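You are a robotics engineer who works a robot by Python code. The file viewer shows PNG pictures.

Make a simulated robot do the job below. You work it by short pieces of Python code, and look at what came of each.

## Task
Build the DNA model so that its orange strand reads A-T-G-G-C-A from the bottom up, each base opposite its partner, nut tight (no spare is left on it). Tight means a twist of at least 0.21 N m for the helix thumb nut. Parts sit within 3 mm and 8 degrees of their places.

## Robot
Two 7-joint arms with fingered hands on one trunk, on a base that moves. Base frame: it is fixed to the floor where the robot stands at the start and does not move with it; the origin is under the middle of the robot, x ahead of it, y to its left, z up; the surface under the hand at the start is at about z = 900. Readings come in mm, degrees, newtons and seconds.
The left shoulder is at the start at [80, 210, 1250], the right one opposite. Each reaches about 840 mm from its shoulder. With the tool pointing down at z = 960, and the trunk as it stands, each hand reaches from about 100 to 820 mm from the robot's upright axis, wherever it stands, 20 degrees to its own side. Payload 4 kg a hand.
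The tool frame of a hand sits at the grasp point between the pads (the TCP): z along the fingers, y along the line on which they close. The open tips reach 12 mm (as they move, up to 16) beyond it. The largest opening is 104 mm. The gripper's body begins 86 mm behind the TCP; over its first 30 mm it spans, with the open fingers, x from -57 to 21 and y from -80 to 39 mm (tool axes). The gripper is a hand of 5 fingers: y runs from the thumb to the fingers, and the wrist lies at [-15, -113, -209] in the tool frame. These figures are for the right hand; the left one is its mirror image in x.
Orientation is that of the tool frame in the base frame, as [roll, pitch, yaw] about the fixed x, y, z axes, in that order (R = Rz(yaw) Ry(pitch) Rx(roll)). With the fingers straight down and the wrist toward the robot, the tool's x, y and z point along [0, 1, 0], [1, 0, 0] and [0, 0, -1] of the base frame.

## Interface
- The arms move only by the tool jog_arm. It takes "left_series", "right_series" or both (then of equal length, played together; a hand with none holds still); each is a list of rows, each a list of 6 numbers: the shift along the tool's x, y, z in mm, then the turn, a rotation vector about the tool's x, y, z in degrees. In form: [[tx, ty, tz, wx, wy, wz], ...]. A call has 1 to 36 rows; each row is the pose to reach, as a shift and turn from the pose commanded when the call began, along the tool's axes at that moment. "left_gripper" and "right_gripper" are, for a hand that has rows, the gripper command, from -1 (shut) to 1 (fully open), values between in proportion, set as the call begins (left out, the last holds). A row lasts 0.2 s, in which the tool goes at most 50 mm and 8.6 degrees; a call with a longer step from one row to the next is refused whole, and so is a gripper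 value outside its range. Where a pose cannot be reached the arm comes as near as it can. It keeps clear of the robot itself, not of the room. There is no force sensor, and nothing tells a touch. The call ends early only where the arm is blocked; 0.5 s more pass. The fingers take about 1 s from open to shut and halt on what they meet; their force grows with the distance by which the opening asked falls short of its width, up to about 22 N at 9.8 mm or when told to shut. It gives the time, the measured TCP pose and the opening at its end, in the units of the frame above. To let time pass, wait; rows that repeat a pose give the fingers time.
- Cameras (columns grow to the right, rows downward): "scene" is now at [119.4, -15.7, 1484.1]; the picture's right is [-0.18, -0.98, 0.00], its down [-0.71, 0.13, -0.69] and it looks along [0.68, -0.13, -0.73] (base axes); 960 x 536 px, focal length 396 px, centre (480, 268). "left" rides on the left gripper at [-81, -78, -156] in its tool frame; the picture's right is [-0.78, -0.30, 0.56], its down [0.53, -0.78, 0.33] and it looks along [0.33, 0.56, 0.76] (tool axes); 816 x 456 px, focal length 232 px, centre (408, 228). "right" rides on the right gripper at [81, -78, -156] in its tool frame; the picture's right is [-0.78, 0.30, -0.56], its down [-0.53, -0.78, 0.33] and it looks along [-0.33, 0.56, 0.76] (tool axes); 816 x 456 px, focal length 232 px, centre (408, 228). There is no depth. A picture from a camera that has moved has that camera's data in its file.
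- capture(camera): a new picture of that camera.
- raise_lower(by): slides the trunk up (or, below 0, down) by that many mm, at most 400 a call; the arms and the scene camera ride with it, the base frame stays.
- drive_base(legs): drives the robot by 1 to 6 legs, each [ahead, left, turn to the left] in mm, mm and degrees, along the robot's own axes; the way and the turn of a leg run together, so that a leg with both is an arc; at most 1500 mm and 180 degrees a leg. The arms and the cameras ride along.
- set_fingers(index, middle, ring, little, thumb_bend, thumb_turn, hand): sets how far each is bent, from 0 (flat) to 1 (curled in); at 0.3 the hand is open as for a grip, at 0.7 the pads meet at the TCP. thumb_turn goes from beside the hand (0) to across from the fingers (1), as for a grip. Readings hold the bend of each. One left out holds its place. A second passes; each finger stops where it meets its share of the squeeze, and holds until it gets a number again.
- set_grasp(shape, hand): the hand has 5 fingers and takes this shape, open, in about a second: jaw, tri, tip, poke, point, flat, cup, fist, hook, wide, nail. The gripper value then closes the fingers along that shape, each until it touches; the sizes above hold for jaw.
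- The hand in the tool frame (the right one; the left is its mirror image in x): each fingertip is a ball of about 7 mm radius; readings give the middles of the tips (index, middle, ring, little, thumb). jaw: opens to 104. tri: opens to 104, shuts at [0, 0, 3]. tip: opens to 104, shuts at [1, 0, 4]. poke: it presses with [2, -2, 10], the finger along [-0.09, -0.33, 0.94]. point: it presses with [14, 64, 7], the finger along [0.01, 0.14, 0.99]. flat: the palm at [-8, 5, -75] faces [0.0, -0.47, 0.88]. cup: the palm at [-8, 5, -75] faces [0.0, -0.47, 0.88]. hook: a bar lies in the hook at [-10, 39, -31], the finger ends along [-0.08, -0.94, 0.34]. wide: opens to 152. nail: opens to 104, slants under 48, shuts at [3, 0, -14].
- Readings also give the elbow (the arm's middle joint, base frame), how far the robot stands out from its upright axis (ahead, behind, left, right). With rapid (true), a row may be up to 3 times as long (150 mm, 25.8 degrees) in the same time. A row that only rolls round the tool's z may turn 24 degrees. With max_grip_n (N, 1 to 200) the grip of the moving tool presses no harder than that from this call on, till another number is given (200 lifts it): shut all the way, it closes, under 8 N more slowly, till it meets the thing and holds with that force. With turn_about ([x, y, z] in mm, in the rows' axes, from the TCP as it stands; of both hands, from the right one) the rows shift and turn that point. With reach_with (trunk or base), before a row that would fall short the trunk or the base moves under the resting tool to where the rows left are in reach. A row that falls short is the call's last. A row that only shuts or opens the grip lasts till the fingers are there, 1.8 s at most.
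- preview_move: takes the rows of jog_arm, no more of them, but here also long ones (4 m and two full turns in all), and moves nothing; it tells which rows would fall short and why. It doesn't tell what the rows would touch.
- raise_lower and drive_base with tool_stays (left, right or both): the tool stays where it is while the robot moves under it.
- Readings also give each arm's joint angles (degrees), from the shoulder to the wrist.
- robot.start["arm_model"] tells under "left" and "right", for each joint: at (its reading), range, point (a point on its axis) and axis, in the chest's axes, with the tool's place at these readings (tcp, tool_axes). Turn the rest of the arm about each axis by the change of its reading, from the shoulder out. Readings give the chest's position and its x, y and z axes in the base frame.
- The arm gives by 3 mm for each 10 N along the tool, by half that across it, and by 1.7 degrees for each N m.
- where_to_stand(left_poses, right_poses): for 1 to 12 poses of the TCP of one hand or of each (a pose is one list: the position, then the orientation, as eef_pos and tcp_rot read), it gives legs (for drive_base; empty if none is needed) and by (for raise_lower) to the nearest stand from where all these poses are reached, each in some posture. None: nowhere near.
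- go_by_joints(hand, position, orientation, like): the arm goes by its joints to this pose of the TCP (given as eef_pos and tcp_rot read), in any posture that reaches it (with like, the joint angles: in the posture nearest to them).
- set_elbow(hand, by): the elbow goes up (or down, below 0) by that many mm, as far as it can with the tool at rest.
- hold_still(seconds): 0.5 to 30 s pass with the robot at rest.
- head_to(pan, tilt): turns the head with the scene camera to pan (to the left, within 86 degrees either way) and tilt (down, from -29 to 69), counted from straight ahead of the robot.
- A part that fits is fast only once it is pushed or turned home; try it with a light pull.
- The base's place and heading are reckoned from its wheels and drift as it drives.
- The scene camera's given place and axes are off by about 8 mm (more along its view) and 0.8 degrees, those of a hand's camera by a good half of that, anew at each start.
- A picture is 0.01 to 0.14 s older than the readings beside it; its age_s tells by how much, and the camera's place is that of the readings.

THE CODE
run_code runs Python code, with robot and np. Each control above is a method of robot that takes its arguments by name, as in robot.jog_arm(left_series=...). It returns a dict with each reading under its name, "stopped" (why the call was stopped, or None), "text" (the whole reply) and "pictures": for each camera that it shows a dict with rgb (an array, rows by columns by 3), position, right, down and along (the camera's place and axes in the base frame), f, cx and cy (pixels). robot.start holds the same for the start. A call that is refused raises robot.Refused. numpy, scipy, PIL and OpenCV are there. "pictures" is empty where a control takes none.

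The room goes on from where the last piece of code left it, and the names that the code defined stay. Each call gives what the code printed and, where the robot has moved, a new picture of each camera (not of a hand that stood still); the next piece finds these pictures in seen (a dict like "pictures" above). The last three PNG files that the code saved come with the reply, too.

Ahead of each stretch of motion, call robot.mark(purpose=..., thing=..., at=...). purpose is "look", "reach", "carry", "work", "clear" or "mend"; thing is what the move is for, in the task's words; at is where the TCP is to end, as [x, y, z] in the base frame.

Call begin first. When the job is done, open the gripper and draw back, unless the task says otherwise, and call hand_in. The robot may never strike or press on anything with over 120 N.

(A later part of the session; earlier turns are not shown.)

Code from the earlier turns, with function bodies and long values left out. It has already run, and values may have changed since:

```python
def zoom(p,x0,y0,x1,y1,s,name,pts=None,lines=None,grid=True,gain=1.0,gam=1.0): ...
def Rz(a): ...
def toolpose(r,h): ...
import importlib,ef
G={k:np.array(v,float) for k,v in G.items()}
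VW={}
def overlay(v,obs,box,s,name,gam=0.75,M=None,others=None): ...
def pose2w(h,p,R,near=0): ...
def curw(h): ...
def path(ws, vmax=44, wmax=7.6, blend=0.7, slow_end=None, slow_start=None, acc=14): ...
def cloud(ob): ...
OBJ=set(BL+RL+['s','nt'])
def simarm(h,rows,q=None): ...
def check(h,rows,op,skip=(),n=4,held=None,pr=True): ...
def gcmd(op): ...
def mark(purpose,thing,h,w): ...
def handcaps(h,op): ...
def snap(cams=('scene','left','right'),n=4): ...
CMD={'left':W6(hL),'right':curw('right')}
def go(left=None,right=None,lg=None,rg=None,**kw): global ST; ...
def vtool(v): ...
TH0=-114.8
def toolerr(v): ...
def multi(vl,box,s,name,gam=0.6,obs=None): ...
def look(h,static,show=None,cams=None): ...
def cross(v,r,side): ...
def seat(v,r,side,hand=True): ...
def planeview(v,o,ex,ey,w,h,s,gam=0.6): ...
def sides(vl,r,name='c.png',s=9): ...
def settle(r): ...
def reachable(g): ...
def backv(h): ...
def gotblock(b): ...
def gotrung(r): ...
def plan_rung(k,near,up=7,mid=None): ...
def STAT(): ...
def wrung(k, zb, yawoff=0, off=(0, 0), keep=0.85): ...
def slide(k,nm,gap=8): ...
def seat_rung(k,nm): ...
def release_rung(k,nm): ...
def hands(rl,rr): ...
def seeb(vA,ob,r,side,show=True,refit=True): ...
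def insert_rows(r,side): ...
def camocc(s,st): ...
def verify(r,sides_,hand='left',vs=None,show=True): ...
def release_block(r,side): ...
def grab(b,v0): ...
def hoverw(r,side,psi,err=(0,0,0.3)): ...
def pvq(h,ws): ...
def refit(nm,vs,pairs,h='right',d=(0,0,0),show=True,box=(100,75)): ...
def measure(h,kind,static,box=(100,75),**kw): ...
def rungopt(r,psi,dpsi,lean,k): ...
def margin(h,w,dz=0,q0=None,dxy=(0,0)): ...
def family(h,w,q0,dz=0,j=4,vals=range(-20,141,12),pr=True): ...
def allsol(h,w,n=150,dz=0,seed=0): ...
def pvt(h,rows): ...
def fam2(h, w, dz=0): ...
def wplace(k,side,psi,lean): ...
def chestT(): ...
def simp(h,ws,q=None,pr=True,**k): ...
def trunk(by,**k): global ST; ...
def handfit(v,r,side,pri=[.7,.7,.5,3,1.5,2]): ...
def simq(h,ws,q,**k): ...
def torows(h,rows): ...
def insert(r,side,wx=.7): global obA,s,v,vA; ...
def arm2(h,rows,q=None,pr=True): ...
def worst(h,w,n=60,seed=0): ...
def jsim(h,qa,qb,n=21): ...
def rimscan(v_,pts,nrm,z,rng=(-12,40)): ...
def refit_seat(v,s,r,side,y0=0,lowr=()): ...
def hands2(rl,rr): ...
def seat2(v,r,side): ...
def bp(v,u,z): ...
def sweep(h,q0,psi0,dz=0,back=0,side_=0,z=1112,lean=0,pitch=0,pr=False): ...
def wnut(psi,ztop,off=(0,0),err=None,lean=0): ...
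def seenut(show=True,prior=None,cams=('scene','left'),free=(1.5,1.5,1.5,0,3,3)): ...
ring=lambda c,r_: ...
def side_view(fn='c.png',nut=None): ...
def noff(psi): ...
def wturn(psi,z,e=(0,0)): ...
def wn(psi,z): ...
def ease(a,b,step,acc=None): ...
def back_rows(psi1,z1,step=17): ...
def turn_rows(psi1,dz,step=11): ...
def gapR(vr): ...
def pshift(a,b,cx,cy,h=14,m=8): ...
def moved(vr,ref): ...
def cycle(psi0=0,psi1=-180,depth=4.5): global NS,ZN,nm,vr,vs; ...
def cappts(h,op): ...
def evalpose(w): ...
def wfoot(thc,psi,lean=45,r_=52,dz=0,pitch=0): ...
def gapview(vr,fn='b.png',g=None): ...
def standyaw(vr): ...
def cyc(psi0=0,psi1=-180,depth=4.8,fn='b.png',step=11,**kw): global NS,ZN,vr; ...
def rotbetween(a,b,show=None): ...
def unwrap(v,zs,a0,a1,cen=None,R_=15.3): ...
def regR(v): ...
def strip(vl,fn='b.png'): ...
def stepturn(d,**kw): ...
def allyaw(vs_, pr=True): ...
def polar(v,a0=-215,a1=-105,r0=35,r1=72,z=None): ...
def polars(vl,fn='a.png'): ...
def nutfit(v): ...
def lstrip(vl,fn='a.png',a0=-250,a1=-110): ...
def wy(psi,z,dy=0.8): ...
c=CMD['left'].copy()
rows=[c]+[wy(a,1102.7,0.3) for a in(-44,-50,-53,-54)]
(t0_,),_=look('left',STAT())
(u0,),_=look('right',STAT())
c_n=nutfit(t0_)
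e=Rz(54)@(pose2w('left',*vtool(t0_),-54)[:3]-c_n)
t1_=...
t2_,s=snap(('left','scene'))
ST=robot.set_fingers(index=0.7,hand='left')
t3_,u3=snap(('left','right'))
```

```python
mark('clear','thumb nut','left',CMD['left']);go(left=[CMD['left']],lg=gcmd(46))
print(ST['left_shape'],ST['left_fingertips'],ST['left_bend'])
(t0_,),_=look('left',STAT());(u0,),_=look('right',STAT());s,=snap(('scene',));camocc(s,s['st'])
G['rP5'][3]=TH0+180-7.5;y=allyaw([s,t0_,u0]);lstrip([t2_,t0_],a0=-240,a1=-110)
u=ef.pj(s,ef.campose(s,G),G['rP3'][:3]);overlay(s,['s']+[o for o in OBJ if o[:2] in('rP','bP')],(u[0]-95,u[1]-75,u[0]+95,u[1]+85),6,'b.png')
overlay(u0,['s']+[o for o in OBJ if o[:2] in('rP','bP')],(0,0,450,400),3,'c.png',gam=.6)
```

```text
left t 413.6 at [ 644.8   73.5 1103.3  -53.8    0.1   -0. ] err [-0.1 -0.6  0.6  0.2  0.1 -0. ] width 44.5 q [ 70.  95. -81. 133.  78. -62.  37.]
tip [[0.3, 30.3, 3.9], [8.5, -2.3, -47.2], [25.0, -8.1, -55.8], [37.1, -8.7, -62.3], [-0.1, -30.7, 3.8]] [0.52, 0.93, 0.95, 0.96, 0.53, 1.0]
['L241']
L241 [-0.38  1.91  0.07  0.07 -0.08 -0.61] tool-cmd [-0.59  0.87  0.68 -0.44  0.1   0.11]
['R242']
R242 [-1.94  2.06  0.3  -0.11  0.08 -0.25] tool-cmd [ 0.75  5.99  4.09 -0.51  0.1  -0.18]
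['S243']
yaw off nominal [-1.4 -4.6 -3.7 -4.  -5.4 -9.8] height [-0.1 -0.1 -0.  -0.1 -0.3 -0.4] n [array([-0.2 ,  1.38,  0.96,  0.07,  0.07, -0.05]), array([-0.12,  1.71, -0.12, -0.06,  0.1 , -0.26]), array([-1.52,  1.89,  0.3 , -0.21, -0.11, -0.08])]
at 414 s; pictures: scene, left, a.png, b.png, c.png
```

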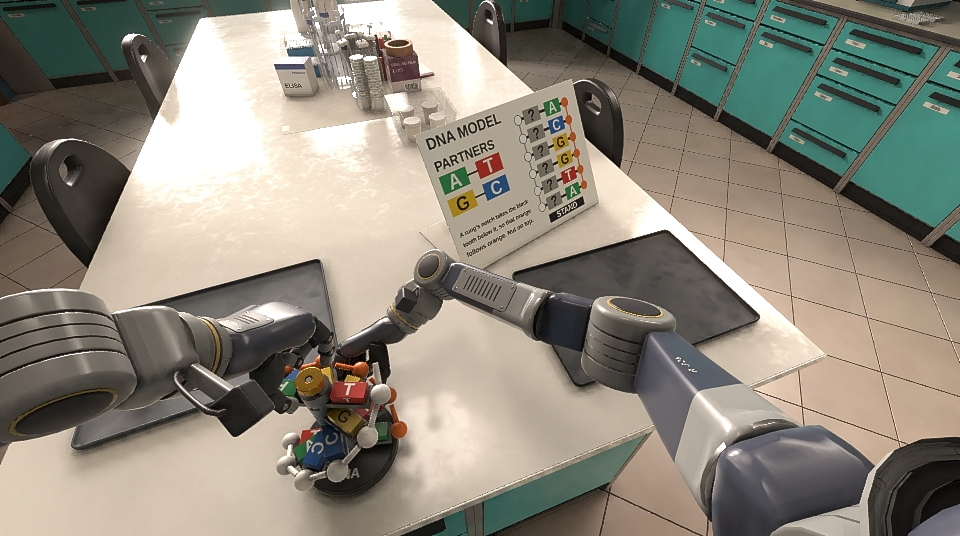

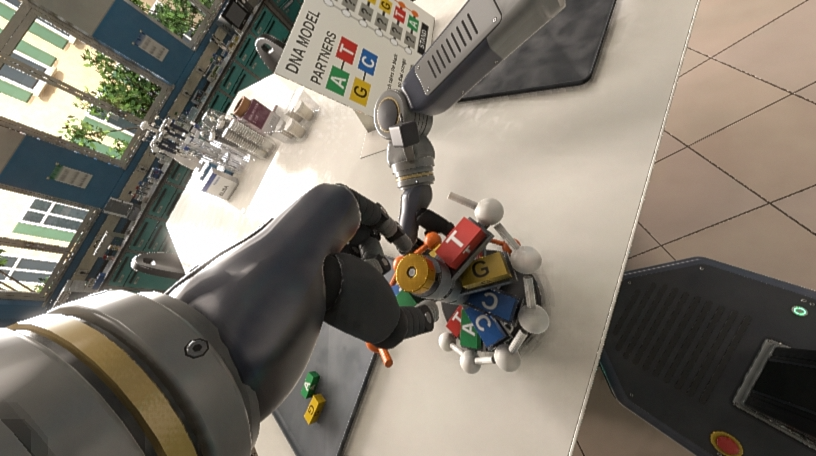

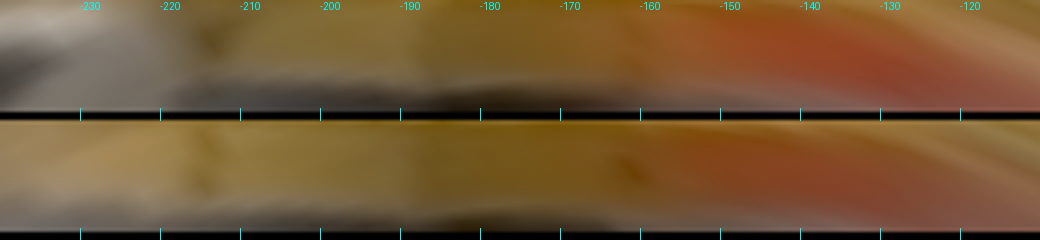

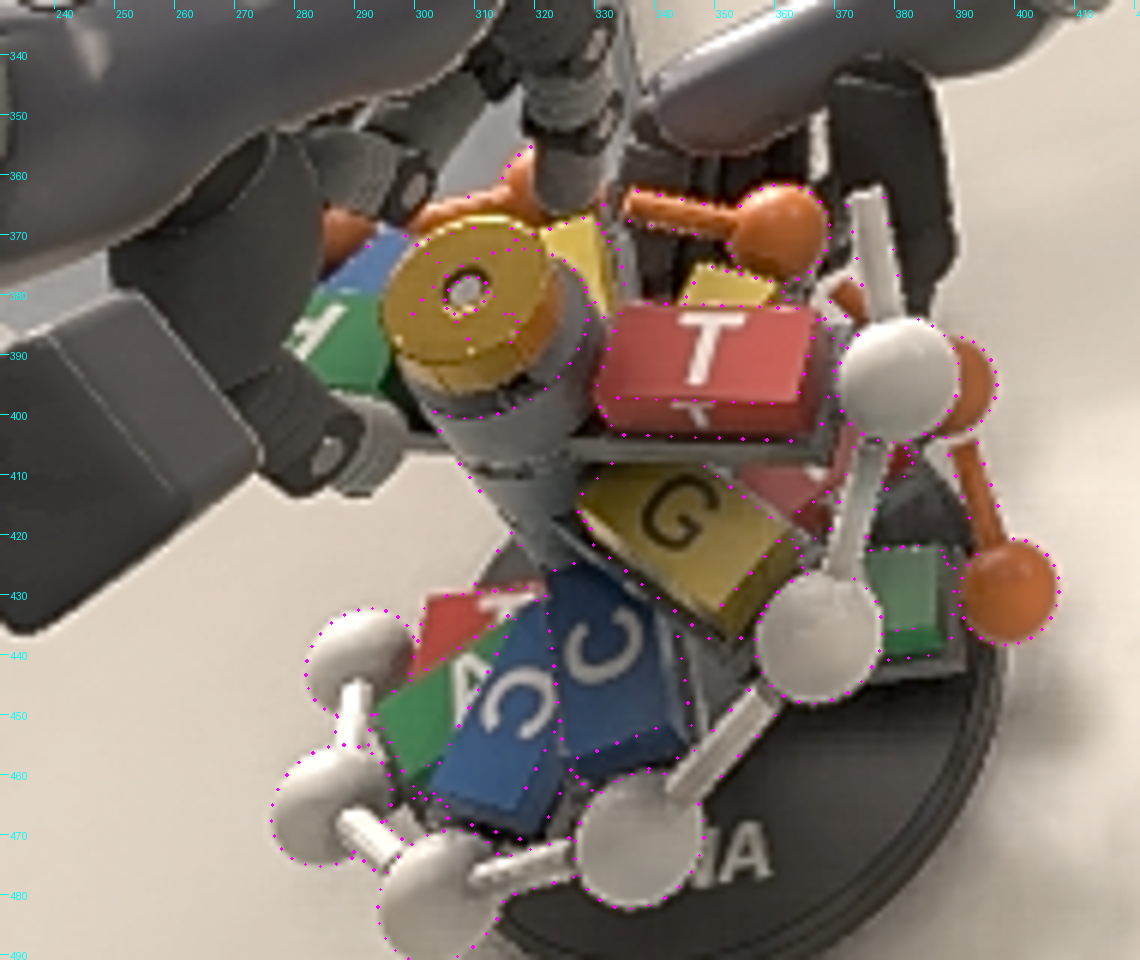

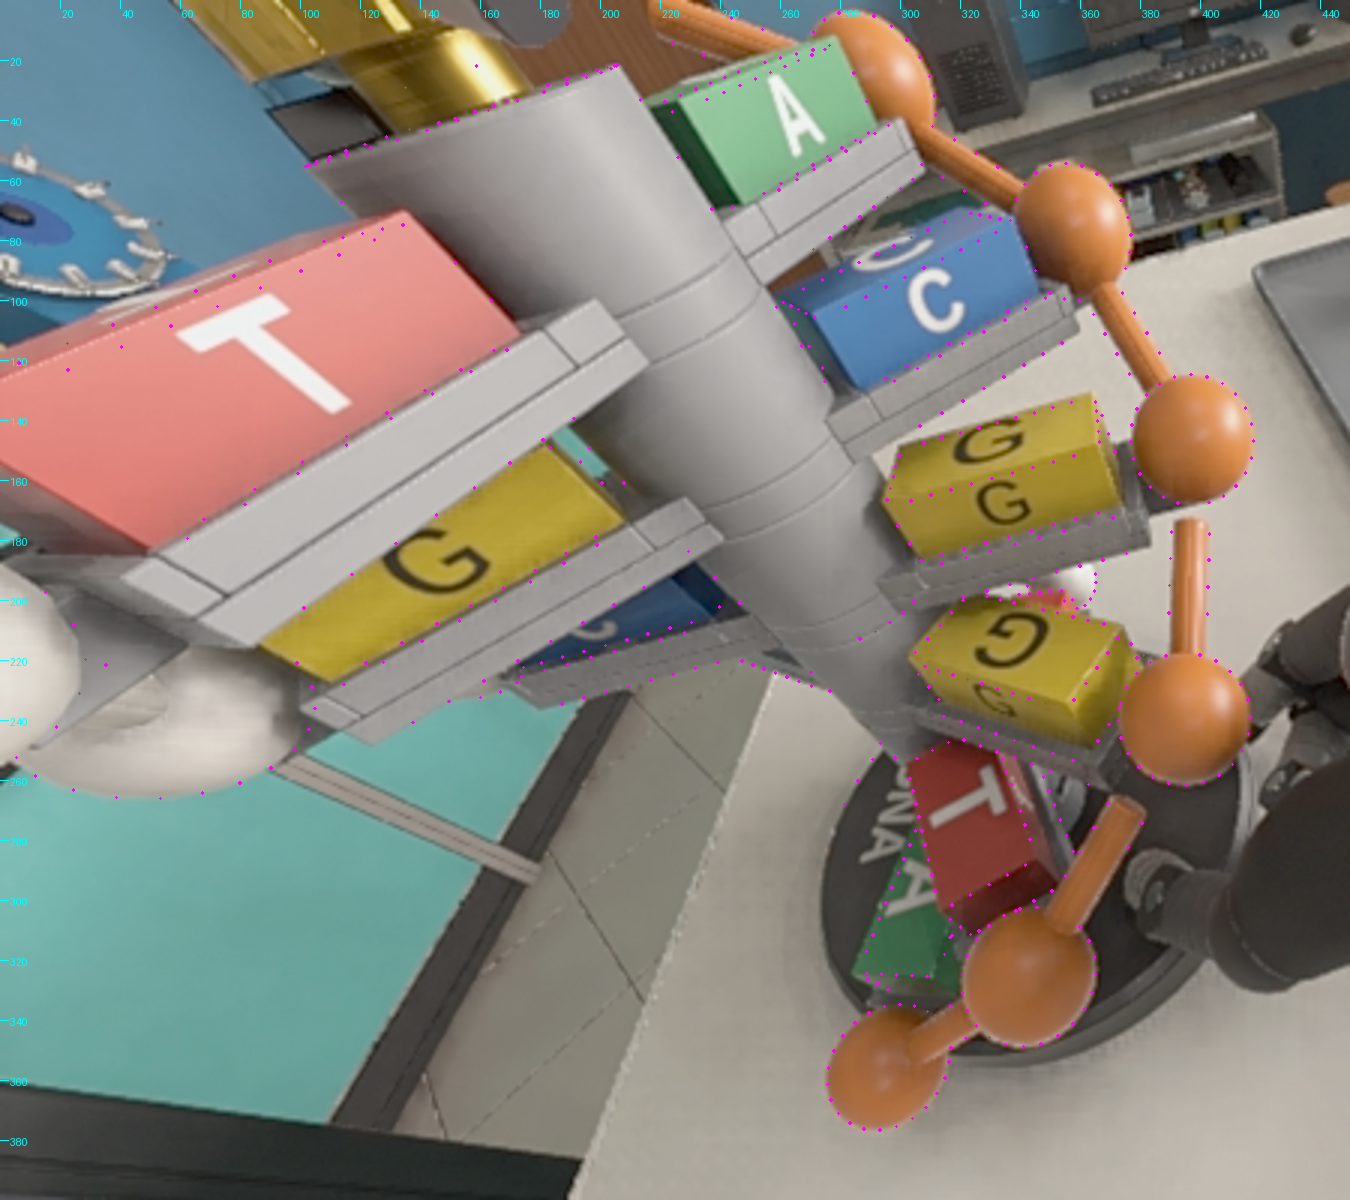

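```python
import inspect
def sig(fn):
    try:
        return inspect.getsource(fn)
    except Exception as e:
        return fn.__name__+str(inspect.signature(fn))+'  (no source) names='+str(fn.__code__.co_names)
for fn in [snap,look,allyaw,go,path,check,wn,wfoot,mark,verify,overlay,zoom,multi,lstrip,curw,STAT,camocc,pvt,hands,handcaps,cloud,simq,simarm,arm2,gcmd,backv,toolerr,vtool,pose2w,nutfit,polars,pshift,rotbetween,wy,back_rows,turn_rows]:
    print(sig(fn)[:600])
print(CMD)
print([k for k in G if not k.startswith('n_')][:400])
```

```text
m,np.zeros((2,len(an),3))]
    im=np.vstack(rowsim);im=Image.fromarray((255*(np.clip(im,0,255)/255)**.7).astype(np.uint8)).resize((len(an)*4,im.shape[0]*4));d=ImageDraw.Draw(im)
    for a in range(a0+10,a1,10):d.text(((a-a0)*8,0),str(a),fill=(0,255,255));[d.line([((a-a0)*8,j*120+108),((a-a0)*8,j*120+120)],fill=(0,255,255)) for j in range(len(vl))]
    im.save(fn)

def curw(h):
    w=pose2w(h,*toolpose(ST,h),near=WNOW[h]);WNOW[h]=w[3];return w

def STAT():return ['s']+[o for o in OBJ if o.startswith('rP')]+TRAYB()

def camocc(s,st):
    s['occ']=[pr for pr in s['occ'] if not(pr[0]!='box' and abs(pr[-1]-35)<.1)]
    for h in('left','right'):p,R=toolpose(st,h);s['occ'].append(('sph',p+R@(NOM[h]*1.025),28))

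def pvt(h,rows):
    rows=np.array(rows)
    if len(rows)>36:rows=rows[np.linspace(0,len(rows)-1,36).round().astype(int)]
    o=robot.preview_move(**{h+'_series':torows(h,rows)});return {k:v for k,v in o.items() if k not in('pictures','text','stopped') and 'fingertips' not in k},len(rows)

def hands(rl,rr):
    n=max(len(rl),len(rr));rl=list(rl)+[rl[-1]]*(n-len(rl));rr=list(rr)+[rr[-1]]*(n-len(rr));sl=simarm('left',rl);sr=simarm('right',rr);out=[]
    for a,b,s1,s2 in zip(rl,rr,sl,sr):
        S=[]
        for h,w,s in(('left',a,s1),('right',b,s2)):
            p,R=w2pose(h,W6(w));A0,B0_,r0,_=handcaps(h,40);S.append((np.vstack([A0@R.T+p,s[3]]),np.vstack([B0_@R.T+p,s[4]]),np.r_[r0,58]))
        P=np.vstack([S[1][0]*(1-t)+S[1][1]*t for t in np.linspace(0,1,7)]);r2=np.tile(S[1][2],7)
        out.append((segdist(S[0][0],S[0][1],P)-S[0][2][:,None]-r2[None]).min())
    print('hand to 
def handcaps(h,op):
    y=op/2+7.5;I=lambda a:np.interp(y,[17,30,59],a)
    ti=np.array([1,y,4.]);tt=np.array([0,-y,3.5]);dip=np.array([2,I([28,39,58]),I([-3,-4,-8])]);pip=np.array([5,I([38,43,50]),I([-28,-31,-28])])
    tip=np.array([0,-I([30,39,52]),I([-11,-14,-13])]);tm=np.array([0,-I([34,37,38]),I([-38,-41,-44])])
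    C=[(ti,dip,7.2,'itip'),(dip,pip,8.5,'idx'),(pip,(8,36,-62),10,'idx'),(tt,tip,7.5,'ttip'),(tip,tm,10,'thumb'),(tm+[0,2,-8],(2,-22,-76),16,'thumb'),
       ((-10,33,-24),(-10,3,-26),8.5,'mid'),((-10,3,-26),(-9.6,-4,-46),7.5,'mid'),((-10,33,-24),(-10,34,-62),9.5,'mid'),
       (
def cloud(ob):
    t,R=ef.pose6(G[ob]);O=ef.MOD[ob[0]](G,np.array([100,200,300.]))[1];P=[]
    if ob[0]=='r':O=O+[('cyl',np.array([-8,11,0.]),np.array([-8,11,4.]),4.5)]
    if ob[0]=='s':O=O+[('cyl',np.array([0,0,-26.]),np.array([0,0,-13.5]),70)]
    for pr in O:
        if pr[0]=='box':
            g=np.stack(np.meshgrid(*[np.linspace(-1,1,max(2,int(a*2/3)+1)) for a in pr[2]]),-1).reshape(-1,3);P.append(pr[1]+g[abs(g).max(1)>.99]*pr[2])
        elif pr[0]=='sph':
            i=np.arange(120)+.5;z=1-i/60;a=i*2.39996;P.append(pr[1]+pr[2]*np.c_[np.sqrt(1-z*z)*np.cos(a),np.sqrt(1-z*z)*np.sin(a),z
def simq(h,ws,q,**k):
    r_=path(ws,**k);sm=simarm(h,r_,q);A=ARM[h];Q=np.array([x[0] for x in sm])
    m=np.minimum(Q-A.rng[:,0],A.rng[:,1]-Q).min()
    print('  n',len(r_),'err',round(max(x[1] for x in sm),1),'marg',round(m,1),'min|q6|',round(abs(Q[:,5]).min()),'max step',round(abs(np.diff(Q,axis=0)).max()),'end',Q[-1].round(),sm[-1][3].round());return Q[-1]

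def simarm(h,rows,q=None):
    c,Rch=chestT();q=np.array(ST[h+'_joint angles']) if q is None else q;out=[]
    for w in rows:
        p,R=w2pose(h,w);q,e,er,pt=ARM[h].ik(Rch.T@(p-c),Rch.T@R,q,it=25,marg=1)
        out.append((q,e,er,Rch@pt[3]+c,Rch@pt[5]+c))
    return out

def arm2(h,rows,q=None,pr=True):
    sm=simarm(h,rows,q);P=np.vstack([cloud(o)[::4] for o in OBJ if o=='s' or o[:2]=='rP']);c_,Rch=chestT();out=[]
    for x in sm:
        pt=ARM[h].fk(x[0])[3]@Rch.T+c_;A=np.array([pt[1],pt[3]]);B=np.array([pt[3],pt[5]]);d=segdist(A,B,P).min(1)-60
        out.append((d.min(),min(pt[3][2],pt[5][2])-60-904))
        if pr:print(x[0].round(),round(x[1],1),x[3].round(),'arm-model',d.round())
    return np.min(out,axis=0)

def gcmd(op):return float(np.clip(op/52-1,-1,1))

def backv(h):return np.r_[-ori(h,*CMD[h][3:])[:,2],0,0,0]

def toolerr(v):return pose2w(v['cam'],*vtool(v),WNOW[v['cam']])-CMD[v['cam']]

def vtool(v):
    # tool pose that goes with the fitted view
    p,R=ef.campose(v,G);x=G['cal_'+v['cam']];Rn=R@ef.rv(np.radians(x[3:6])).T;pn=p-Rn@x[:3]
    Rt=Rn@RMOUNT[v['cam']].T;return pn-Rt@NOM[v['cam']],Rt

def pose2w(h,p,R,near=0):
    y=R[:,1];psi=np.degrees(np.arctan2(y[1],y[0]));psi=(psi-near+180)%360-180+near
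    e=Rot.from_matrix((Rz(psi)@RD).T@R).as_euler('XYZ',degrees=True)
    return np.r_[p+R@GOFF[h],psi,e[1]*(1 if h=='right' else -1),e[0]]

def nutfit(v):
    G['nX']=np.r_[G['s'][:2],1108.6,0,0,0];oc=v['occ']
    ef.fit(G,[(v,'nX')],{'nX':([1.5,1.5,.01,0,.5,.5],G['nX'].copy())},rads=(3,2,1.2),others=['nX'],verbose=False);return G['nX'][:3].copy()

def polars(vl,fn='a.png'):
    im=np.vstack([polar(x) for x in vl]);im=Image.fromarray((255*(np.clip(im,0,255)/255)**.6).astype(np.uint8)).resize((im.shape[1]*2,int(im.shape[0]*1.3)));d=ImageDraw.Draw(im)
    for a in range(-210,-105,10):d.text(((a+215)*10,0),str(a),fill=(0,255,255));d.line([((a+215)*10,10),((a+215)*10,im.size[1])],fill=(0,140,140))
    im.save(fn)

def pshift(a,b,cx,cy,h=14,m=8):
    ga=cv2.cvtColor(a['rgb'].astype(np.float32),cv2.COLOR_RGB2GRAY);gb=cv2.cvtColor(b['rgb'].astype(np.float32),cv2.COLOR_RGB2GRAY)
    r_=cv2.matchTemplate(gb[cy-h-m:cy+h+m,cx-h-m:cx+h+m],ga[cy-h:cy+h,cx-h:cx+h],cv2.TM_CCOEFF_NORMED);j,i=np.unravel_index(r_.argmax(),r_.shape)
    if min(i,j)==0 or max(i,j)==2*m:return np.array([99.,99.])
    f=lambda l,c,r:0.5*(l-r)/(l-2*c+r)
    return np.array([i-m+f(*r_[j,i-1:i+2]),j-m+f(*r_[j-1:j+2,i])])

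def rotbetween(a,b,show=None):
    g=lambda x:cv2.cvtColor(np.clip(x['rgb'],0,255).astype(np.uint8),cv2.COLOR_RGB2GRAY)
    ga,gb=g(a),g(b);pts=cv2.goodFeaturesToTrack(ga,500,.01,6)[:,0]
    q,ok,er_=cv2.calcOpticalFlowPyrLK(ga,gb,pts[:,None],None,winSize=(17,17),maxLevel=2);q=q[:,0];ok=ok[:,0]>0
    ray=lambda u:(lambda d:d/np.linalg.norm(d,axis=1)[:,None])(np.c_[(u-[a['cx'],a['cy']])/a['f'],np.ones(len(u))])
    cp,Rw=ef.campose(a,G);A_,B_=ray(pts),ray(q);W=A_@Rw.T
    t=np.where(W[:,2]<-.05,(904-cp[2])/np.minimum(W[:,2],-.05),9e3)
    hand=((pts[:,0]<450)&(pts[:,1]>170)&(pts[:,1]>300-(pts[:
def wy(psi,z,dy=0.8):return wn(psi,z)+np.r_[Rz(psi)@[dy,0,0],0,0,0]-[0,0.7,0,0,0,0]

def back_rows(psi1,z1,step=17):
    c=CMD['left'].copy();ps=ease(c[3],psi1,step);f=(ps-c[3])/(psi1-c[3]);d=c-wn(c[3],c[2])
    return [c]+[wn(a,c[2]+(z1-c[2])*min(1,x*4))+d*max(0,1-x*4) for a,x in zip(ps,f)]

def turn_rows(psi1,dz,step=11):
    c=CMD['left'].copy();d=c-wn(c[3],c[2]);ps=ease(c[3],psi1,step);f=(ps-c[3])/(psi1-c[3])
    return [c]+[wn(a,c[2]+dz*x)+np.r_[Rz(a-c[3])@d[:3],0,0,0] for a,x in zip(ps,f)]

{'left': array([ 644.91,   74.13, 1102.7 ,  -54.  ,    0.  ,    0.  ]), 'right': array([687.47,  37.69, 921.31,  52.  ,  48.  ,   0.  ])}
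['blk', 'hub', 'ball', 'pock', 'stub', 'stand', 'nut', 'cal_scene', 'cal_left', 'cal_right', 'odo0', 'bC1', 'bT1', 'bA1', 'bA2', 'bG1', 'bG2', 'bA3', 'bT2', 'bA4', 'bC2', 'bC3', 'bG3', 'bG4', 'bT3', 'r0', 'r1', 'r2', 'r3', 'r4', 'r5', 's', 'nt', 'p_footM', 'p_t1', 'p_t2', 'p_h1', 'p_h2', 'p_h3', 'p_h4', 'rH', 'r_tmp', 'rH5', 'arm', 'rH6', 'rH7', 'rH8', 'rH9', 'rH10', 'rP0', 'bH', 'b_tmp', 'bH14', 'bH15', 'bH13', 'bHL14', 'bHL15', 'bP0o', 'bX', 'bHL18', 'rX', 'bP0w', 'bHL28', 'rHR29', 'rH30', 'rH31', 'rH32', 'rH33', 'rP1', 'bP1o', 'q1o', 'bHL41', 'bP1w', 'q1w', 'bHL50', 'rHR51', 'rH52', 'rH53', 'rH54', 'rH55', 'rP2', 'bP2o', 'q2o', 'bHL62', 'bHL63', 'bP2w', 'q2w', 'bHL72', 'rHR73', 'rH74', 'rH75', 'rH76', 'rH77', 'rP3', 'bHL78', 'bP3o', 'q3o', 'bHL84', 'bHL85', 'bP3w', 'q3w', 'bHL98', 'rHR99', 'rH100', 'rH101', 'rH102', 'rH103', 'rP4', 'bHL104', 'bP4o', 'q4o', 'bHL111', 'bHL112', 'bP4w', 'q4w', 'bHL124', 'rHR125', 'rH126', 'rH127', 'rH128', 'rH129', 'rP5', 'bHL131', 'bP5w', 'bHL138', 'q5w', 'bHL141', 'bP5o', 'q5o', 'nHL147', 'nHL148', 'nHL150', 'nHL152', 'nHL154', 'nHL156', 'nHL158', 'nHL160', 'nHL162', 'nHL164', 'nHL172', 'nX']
at 414 s; pictures: none, as the robot has not moved
```

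```python
s,vL,vR=snap()
camocc(s,s['st'])
zoom(s,300,60,620,330,4,'a.png',gam=.7)
zoom(vL,0,0,816,456,2,'b.png',gam=.7,grid=False)
zoom(vR,0,0,816,456,2,'c.png',gam=.7,grid=False)
print(ST['text'])
```

```text
['S244', 'L244', 'R244']
t: 413.6
left_eef_pos: [645.5, 73.4, 1107.0]
left_tcp_rot: [180.0, 0.1, 36.2]
left_width: 44.5
left_shape: tip
left_bend: [0.52, 0.93, 0.95, 0.96, 0.53, 1.0]
left_fingertips: [[0.3, 30.3, 3.9], [8.5, -2.3, -47.2], [25.0, -8.1, -55.8], [37.1, -8.7, -62.3], [-0.1, -30.7, 3.8]]
left_joint angles: [69.5, 94.7, -81.4, 132.9, 78.1, -62.2, 37.0]
left_elbow: [587.2, 476.1, 1303.7]
right_eef_pos: [693.5, 39.2, 927.5]
right_tcp_rot: [179.5, -48.1, 141.9]
right_width: 30.0
right_shape: tip
right_bend: [0.6, 0.94, 0.96, 0.97, 0.6, 1.0]
right_fingertips: [[0.6, 20.1, 3.0], [-8.0, -3.7, -47.4], [-24.1, -6.7, -55.7], [-38.0, -8.7, -62.6], [3.3, -21.4, 3.8]]
right_joint angles: [-1.6, 60.0, -76.1, 37.6, 121.6, -72.3, -36.5]
right_elbow: [476.4, -255.9, 1127.8]
left joints allow a turn about the tool's z of: [210.0, -20.0]
trunk travel left (down, up): [-660.0, 180.0]
robot x, y, heading: [250.4, 73.1, -21.8]
stands out: [604.0, 270.0, 560.0, 294.0]
chest position: [249.8, 76.2, 1282.9]
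chest axes: [[0.9271, -0.3748, -0.002], [0.3748, 0.9271, -0.0007], [0.0021, -0.0001, 1.0]]
head pan, tilt: [-10.6, 46.4]
at 414 s; pictures: a.png, b.png, c.png
```

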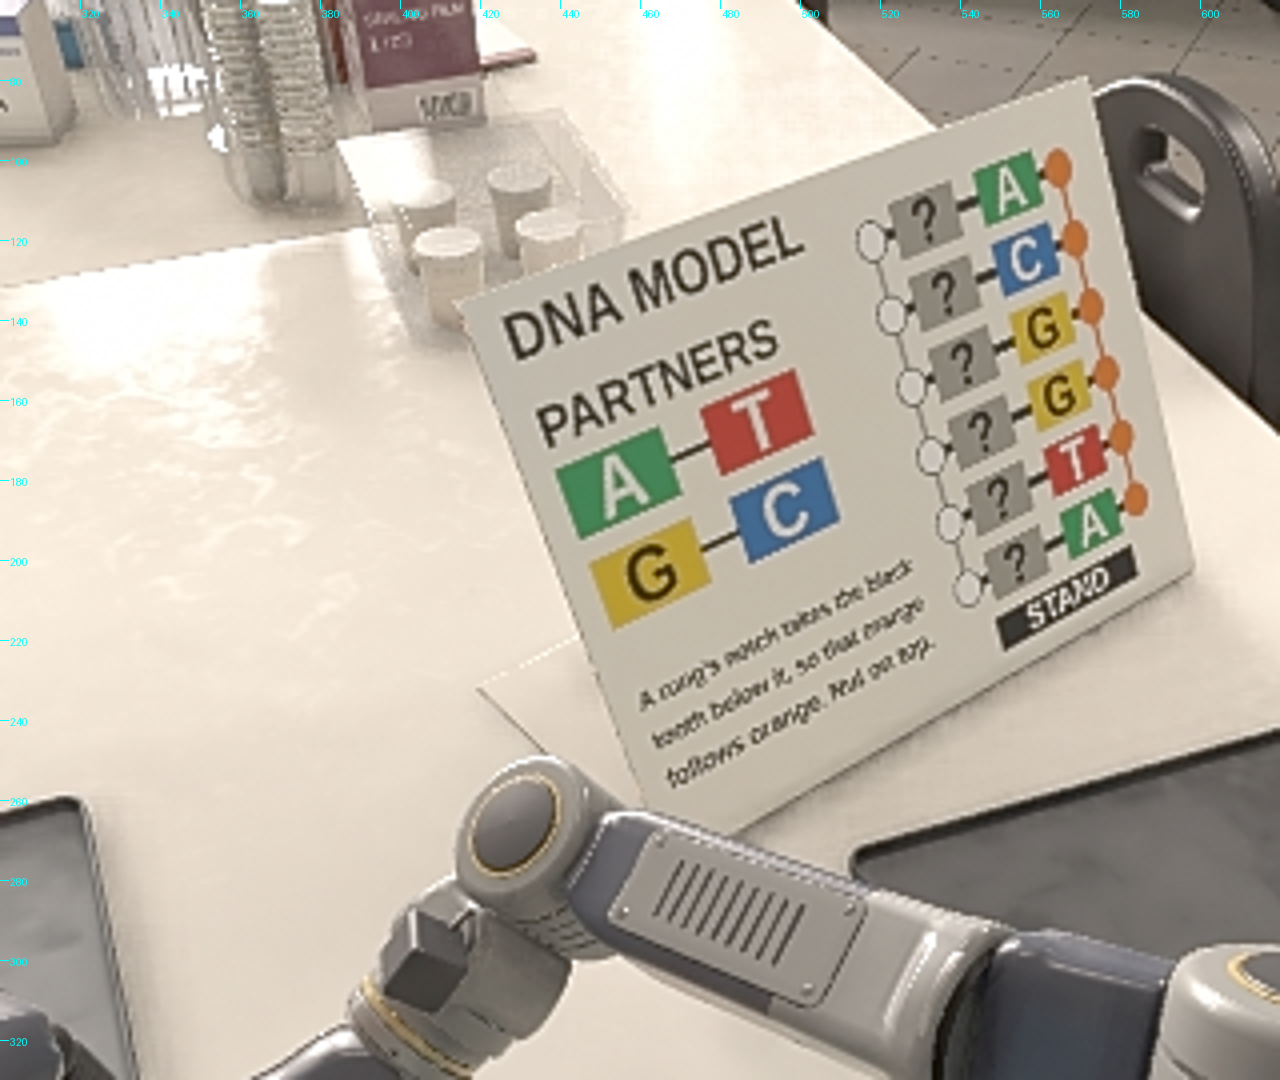

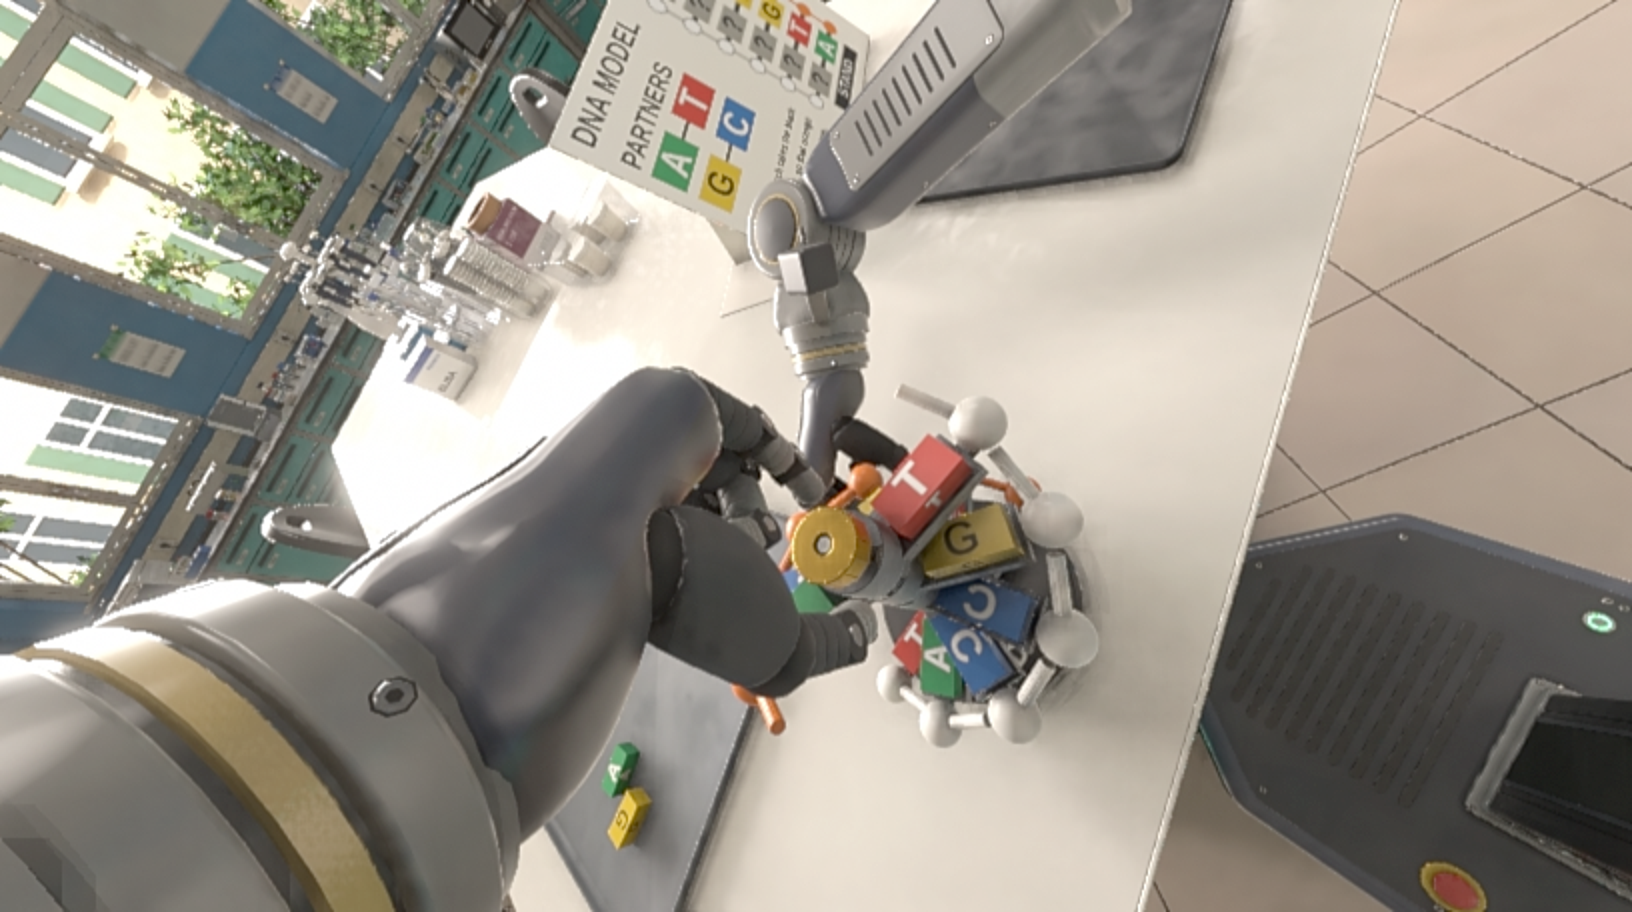

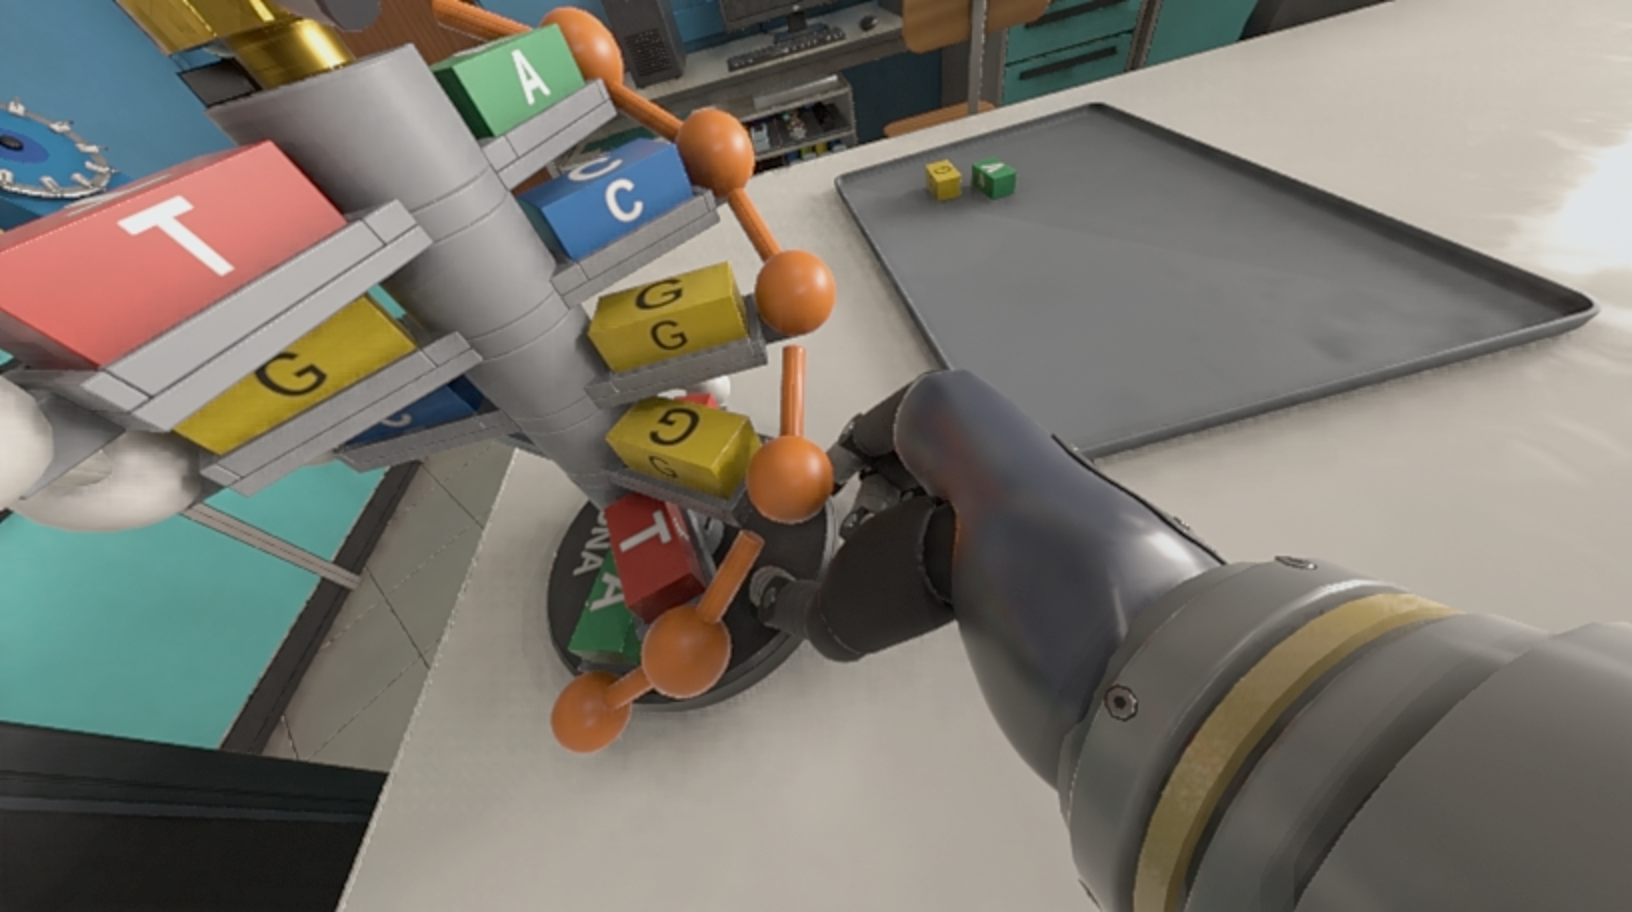

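```python
print(type(VW), len(VW))
vv=VW.values() if isinstance(VW,dict) else VW
last=None
for v in vv:
    try:n_=int(v['id'][1:])
    except: continue
    if n_>=148 and 'st' in v:
        st=v['st']
        if st['t']==last: continue
        last=st['t']
        c=v.get('cmd',{}).get('left')
        w=pose2w('left',*toolpose(st,'left'),near=c[3])
        ft=st['left_fingertips']
        print(v['id'],st['t'],'cmd',np.round(c[:4],1),'err',np.round(w-c,1),'wd',st['left_width'],'bend',st['left_bend'][0],st['left_bend'][4:],'I',ft[0],'T',ft[4],'| R th',st['right_fingertips'][4][0],st['right_eef_pos'])
```

```text
0.7 -0.3 -0.2  0.2] wd 24.3 bend 0.61 [0.6, 1.0] I [-0.1, 17.3, 4.3] T [0.3, -21.9, 2.8] | R th 0.2 [600.9, -268.1, 1125.8]
S162 300.0 cmd [ 644.5   75.3 1107.8    0. ] err [ 0.3  1.8  1.3  0.1  0.4 -0.2] wd 45.7 bend 0.52 [0.53, 1.0] I [0.4, 30.1, 4.9] T [0.2, -31.4, 2.7] | R th 0.2 [600.7, -267.7, 1125.8]
S164 305.4 cmd [ 646.2   74.8 1106.9 -180. ] err [ 0.7 -0.3  1.2  0.  -0.  -0.1] wd 26.0 bend 0.6 [0.61, 1.0] I [-0.6, 19.7, 3.6] T [-0.4, -20.1, 2.9] | R th 0.2 [600.9, -268.1, 1125.4]
L166 309.7 cmd [ 645.    74.1 1106.9    0. ] err [-0.4  1.4 -0.2 -0.  -0.1 -0.2] wd 45.8 bend 0.52 [0.53, 1.0] I [-0.2, 30.2, 4.0] T [0.9, -31.2, 2.9] | R th 0.2 [600.7, -267.8, 1125.8]
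R167 315.1 cmd [ 646.4   75.9 1106.3 -180. ] err [-0.8 -1.3 -0.2 -0.2 -0.1 -0.1] wd 27.7 bend 0.61 [0.6, 1.0] I [-0.3, 18.7, 3.1] T [0.3, -19.5, 3.1] | R th 0.2 [602.2, -268.1, 1125.4]
L168 319.3 cmd [ 645.    74.1 1106.3    0. ] err [-0.4 -0.9  0.8  0.3  0.2 -0.2] wd 44.3 bend 0.51 [0.53, 1.0] I [-0.1, 29.8, 4.4] T [-0.6, -30.7, 3.0] | R th 0.2 [601.7, -267.5, 1126.0]
R169 324.4 cmd [ 646.4   75.9 1105.7 -180. ] err [-1.9 -0.6  0.5 -0.2  0.1 -0.4] wd 21.2 bend 0.6 [0.6, 1.0] I [-0.2, 18.3, 5.9] T [0.1, -21.0, 3.2] | R th 0.2 [601.5, -267.9, 1125.6]
L170 328.5 cmd [ 645.    74.1 1105.7    0. ] err [-1.3  0.6  0.8  0.3 -0.1 -0. ] wd 47.3 bend 0.52 [0.51, 1.0] I [0.2, 29.3, 4.3] T [0.0, -31.4, 3.8] | R th 0.2 [601.9, -267.7, 1125.9]
R171 334.2 cmd [ 646.4   75.9 1105.1 -180. ] err [-0.3 -0.7  0.9 -0.1 -0.  -0.2] wd 26.0 bend 0.6 [0.6, 1.0] I [0.0, 19.5, 4.7] T [0.2, -19.5, 3.0] | R th 0.2 [601.5, -268.2, 1125.5]
R175 339.1 cmd [ 645.    74.1 1105.3    0. ] err [ 0.3  0.6  1.7 -0.2 -0.   0.1] wd 46.3 bend 0.52 [0.52, 1.0] I [-0.8, 29.3, 3.9] T [0.2, -31.4, 3.3] | R th -0.3 [702.6, 35.5, 935.2]
R176 340.8 cmd [ 645.    74.1 1105.3    0. ] err [-1.  -0.3 -0.  -0.2 -0.1  0. ] wd 46.3 bend 0.52 [0.52, 1.0] I [-0.8, 29.3, 3.9] T [0.2, -31.4, 3.3] | R th 2.0 [693.8, 39.6, 929.0]
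R178 346.3 cmd [ 646.4   75.9 1104.7 -180. ] err [-0.5  0.4  0.4  0.  -0.  -0.3] wd 23.7 bend 0.6 [0.61, 1.0] I [0.0, 19.0, 3.9] T [-0.1, -20.3, 3.2] | R th 1.6 [693.1, 40.0, 928.1]
L179 350.4 cmd [ 645.    74.1 1104.6    0. ] err [-1.7 -1.6 -0.1  0.   0.3 -0.3] wd 45.7 bend 0.52 [0.52, 1.0] I [-0.1, 29.3, 4.2] T [0.6, -31.7, 3.1] | R th 2.5 [693.1, 40.1, 928.5]
R180 355.8 cmd [ 646.4   75.9 1104.  -180. ] err [-1.8  0.6  0.8  0.1  0.1 -0.3] wd 23.8 bend 0.6 [0.59, 1.0] I [0.3, 17.8, 4.2] T [0.1, -20.8, 2.6] | R th 2.0 [692.9, 40.1, 928.6]
L181 359.9 cmd [ 645.    74.1 1104.     0. ] err [-0.9 -0.2 -1.   0.1  0.3 -0.2] wd 47.0 bend 0.52 [0.51, 1.0] I [0.7, 30.3, 4.5] T [0.0, -31.3, 3.0] | R th 2.0 [692.9, 40.3, 928.5]
R182 365.1 cmd [ 646.4   75.9 1103.4 -180. ] err [-1.3 -0.3  0.6 -0.2 -0.1 -0.4] wd 24.3 bend 0.64 [0.6, 1.0] I [0.1, 14.7, 3.3] T [-0.1, -17.6, 1.6] | R th 2.0 [692.7, 40.3, 928.5]
L183 369.3 cmd [ 645.    74.1 1103.5    0. ] err [-0.8 -0.2 -0.2  0.2  0.1 -0.1] wd 44.4 bend 0.52 [0.54, 1.0] I [0.5, 30.4, 4.0] T [-0.1, -30.8, 2.6] | R th 2.0 [692.7, 41.3, 927.5]
R185 371.6 cmd [ 644.7   74.9 1103.5  -25. ] err [ 1.   0.3  0.4  0.  -0.2  0. ] wd 14.6 bend 0.63 [0.63, 1.0] I [0.0, 14.4, 4.4] T [-0.7, -17.0, 3.2] | R th 2.0 [692.7, 41.3, 927.4]
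L187 373.2 cmd [ 644.7   74.9 1103.5  -25. ] err [ 0.7  0.6 -0.   0.  -0.1  0.1] wd 46.4 bend 0.52 [0.52, 1.0] I [-0.8, 30.7, 4.0] T [0.1, -31.4, 3.2] | R th 2.0 [692.7, 41.3, 927.4]
R189 376.8 cmd [ 644.6   74.8 1101.1  -50. ] err [ 0.3  0.1 -1.5 -0.2 -0.1 -0.2] wd 22.9 bend 0.61 [0.62, 1.0] I [-4.4, 18.6, 3.5] T [1.0, -19.0, 2.9] | R th 2.9 [692.9, 41.6, 927.4]
L191 378.5 cmd [ 644.6   74.8 1101.1  -50. ] err [ 0.   0.4 -0.1 -0.2 -0.1 -0.1] wd 44.0 bend 0.51 [0.53, 1.0] I [0.2, 30.1, 5.7] T [1.1, -31.0, 3.1] | R th 2.9 [692.8, 41.5, 927.4]
L193 379.5 cmd [ 644.6   75.1 1102.1  -31. ] err [ 0.4 -0.4  0.1  0.2  0.1 -0.1] wd 44.0 bend 0.51 [0.53, 1.0] I [0.2, 30.1, 5.7] T [-0.4, -31.5, 3.2] | R th 2.9 [692.7, 41.4, 927.4]
L195 382.0 cmd [ 644.7   75.1 1102.1  -40. ] err [-0.6  0.1  0.6 -0.1 -0.   0.1] wd 22.5 bend 0.6 [0.59, 1.0] I [0.6, 17.6, 4.2] T [-0.9, -21.4, 3.0] | R th 2.9 [692.8, 41.4, 927.4]
L197 383.1 cmd [ 644.7   75.1 1102.1  -50. ] err [-0.6  0.1  1.1  0.1 -0.  -0.3] wd 22.0 bend 0.6 [0.59, 1.0] I [0.6, 17.6, 4.2] T [-0.9, -21.4, 3.0] | R th 2.9 [692.8, 41.5, 927.4]
L200 384.4 cmd [ 644.8   75.1 1102.   -60. ] err [-0.8 -0.1  0.8  0.5 -0.  -0.1] wd 19.5 bend 0.6 [0.59, 1.0] I [-0.8, 17.4, 4.6] T [-0.1, -20.4, 3.7] | R th 3.3 [692.7, 41.4, 927.4]
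L203 385.6 cmd [ 644.8   75.1 1102.   -69. ] err [-0.1 -2.   2.9  0.3  0.2 -0.2] wd 17.0 bend 0.59 [0.58, 1.0] I [-0.8, 19.1, 5.2] T [2.2, -22.8, 3.4] | R th 3.3 [692.2, 41.2, 927.1]
L205 386.3 cmd [ 644.8   75.1 1102.   -69. ] err [0.  1.7 0.4 0.3 0.2 0. ] wd 44.1 bend 0.52 [0.54, 1.0] I [0.1, 30.1, 4.6] T [0.4, -31.2, 3.9] | R th 3.3 [692.5, 41.7, 927.2]
L208 387.2 cmd [ 644.7   75.1 1101.7  -56.5] err [-0.   0.   0.6  0.1 -0.1 -0.3] wd 45.2 bend 0.52 [0.52, 1.0] I [0.1, 30.1, 4.6] T [0.4, -31.2, 3.9] | R th 3.3 [692.5, 41.7, 927.2]
L210 391.6 cmd [ 644.8   75.1 1101.7  -64.5] err [-1.5  3.5 -0.8  0.2  0.1  0.1] wd 15.3 bend 0.55 [0.69, 1.0] I [-1.4, 26.4, 4.2] T [2.3, -17.5, 6.2] | R th 3.3 [692.8, 41.5, 927.3]
L213 392.4 cmd [ 644.8   75.1 1101.7  -64.5] err [-1.   0.6  1.6  0.1  0.3 -0.2] wd 44.0 bend 0.52 [0.52, 1.0] I [-1.4, 29.1, 3.8] T [0.1, -30.5, 1.8] | R th 3.3 [692.7, 41.3, 927.3]
L216 393.6 cmd [ 644.7   74.9 1102.3  -25. ] err [-0.4 -0.3 -0.2  0.   0.5 -0.1] wd 44.4 bend 0.52 [0.52, 1.0] I [-0.5, 29.9, 3.8] T [0.1, -30.5, 1.8] | R th 3.3 [692.7, 41.3, 927.3]
L218 395.1 cmd [ 644.7   74.9 1102.3  -25. ] err [-1.4  1.   0.7 -0.3  0.3  0.1] wd 22.8 bend 0.56 [0.62, 1.0] I [-1.1, 24.3, 5.2] T [1.9, -20.4, 3.6] | R th 3.3 [692.6, 41.3, 927.3]
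L221 397.0 cmd [ 644.6   75.1 1102.3  -33. ] err [-0.7 -0.1  0.9  0.1 -0.   0. ] wd 22.7 bend 0.58 [0.62, 1.0] I [-0.2, 20.6, 4.0] T [-0.6, -20.8, 2.9] | R th 3.3 [692.6, 41.2, 927.3]
L223 398.7 cmd [ 644.7   75.1 1102.3  -38. ] err [ 0.5  1.5  0.4  0.2 -0.1 -0. ] wd 24.1 bend 0.58 [0.62, 1.0] I [-1.6, 22.6, 4.9] T [-1.7, -19.8, 2.4] | R th 3.3 [692.8, 41.4, 927.3]
L225 399.8 cmd [ 644.7   75.1 1102.3  -38. ] err [ 0.8  1.1  0.6  0.1 -0.1  0.1] wd 44.4 bend 0.52 [0.53, 1.0] I [-0.6, 29.5, 3.9] T [0.8, -31.2, 3.0] | R th 3.3 [692.7, 41.3, 927.3]
L227 400.9 cmd [ 645.4   73.9 1102.2  -26. ] err [-0.7  0.6 -0.9  0.  -0.3  0.2] wd 45.6 bend 0.52 [0.53, 1.0] I [-0.6, 29.5, 3.9] T [0.8, -31.2, 3.0] | R th 3.3 [692.7, 41.3, 927.3]
L228 403.2 cmd [ 645.4   73.9 1102.2  -26. ] err [-1.3  2.  -0.5 -0.2 -0.1  0.3] wd 24.2 bend 0.56 [0.62, 1.0] I [-0.7, 24.3, 4.5] T [0.6, -21.2, 4.4] | R th 3.3 [692.6, 41.3, 927.3]
L231 404.6 cmd [ 645.4   73.9 1102.2  -26. ] err [-0.4 -0.6 -0.8 -0.3 -0.3  0.2] wd 24.1 bend 0.59 [0.61, 1.0] I [-1.0, 19.8, 4.2] T [2.3, -22.1, 2.8] | R th 3.3 [692.7, 41.3, 927.3]
L233 406.3 cmd [ 645.1   73.9 1102.2  -40. ] err [-2.7  2.7  1.4  0.1 -0.2  0.3] wd 4.4 bend 0.55 [0.69, 1.0] I [-1.3, 23.7, 5.4] T [-0.1, -20.3, 6.0] | R th 3.3 [692.6, 41.3, 927.3]
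L235 408.5 cmd [ 644.9   74.1 1102.7  -54. ] err [-0.8 -1.2  0.1  0.1  0.2  0. ] wd 42.5 bend 0.54 [0.53, 1.0] I [-0.9, 27.5, 4.3] T [-0.5, -29.9, 2.5] | R th 3.3 [692.8, 41.3, 927.3]
L238 410.4 cmd [ 644.9   74.1 1102.7  -54. ] err [-1.4  0.8 -0.6  0.2  0.3  0.2] wd 29.4 bend 0.58 [0.61, 1.0] I [-1.4, 23.2, 4.9] T [-0.6, -22.0, 3.2] | R th 3.3 [692.7, 41.4, 927.3]
L239 411.4 cmd [ 644.9   74.1 1102.7  -54. ] err [-1.2  0.7 -0.5  0.2  0.3  0.2] wd 26.0 bend 0.57 [0.61, 1.0] I [0.0, 23.8, 5.0] T [-0.4, -22.2, 4.6] | R th 3.3 [692.8, 41.4, 927.3]
L240 412.8 cmd [ 644.9   74.1 1102.7  -54. ] err [-1.   2.7 -0.6  0.2  0.2  0.2] wd 28.3 bend 0.54 [0.61, 1.0] I [-6.8, 24.0, 6.7] T [-0.2, -19.3, 2.4] | R th 3.3 [693.5, 39.3, 927.5]
L241 413.6 cmd [ 644.9   74.1 1102.7  -54. ] err [-0.1 -0.6  0.6  0.2  0.1 -0. ] wd 44.5 bend 0.52 [0.53, 1.0] I [0.3, 30.3, 3.9] T [-0.1, -30.7, 3.8] | R th 3.3 [693.5, 39.2, 927.5]
at 414 s; pictures: none, as the robot has not moved
```

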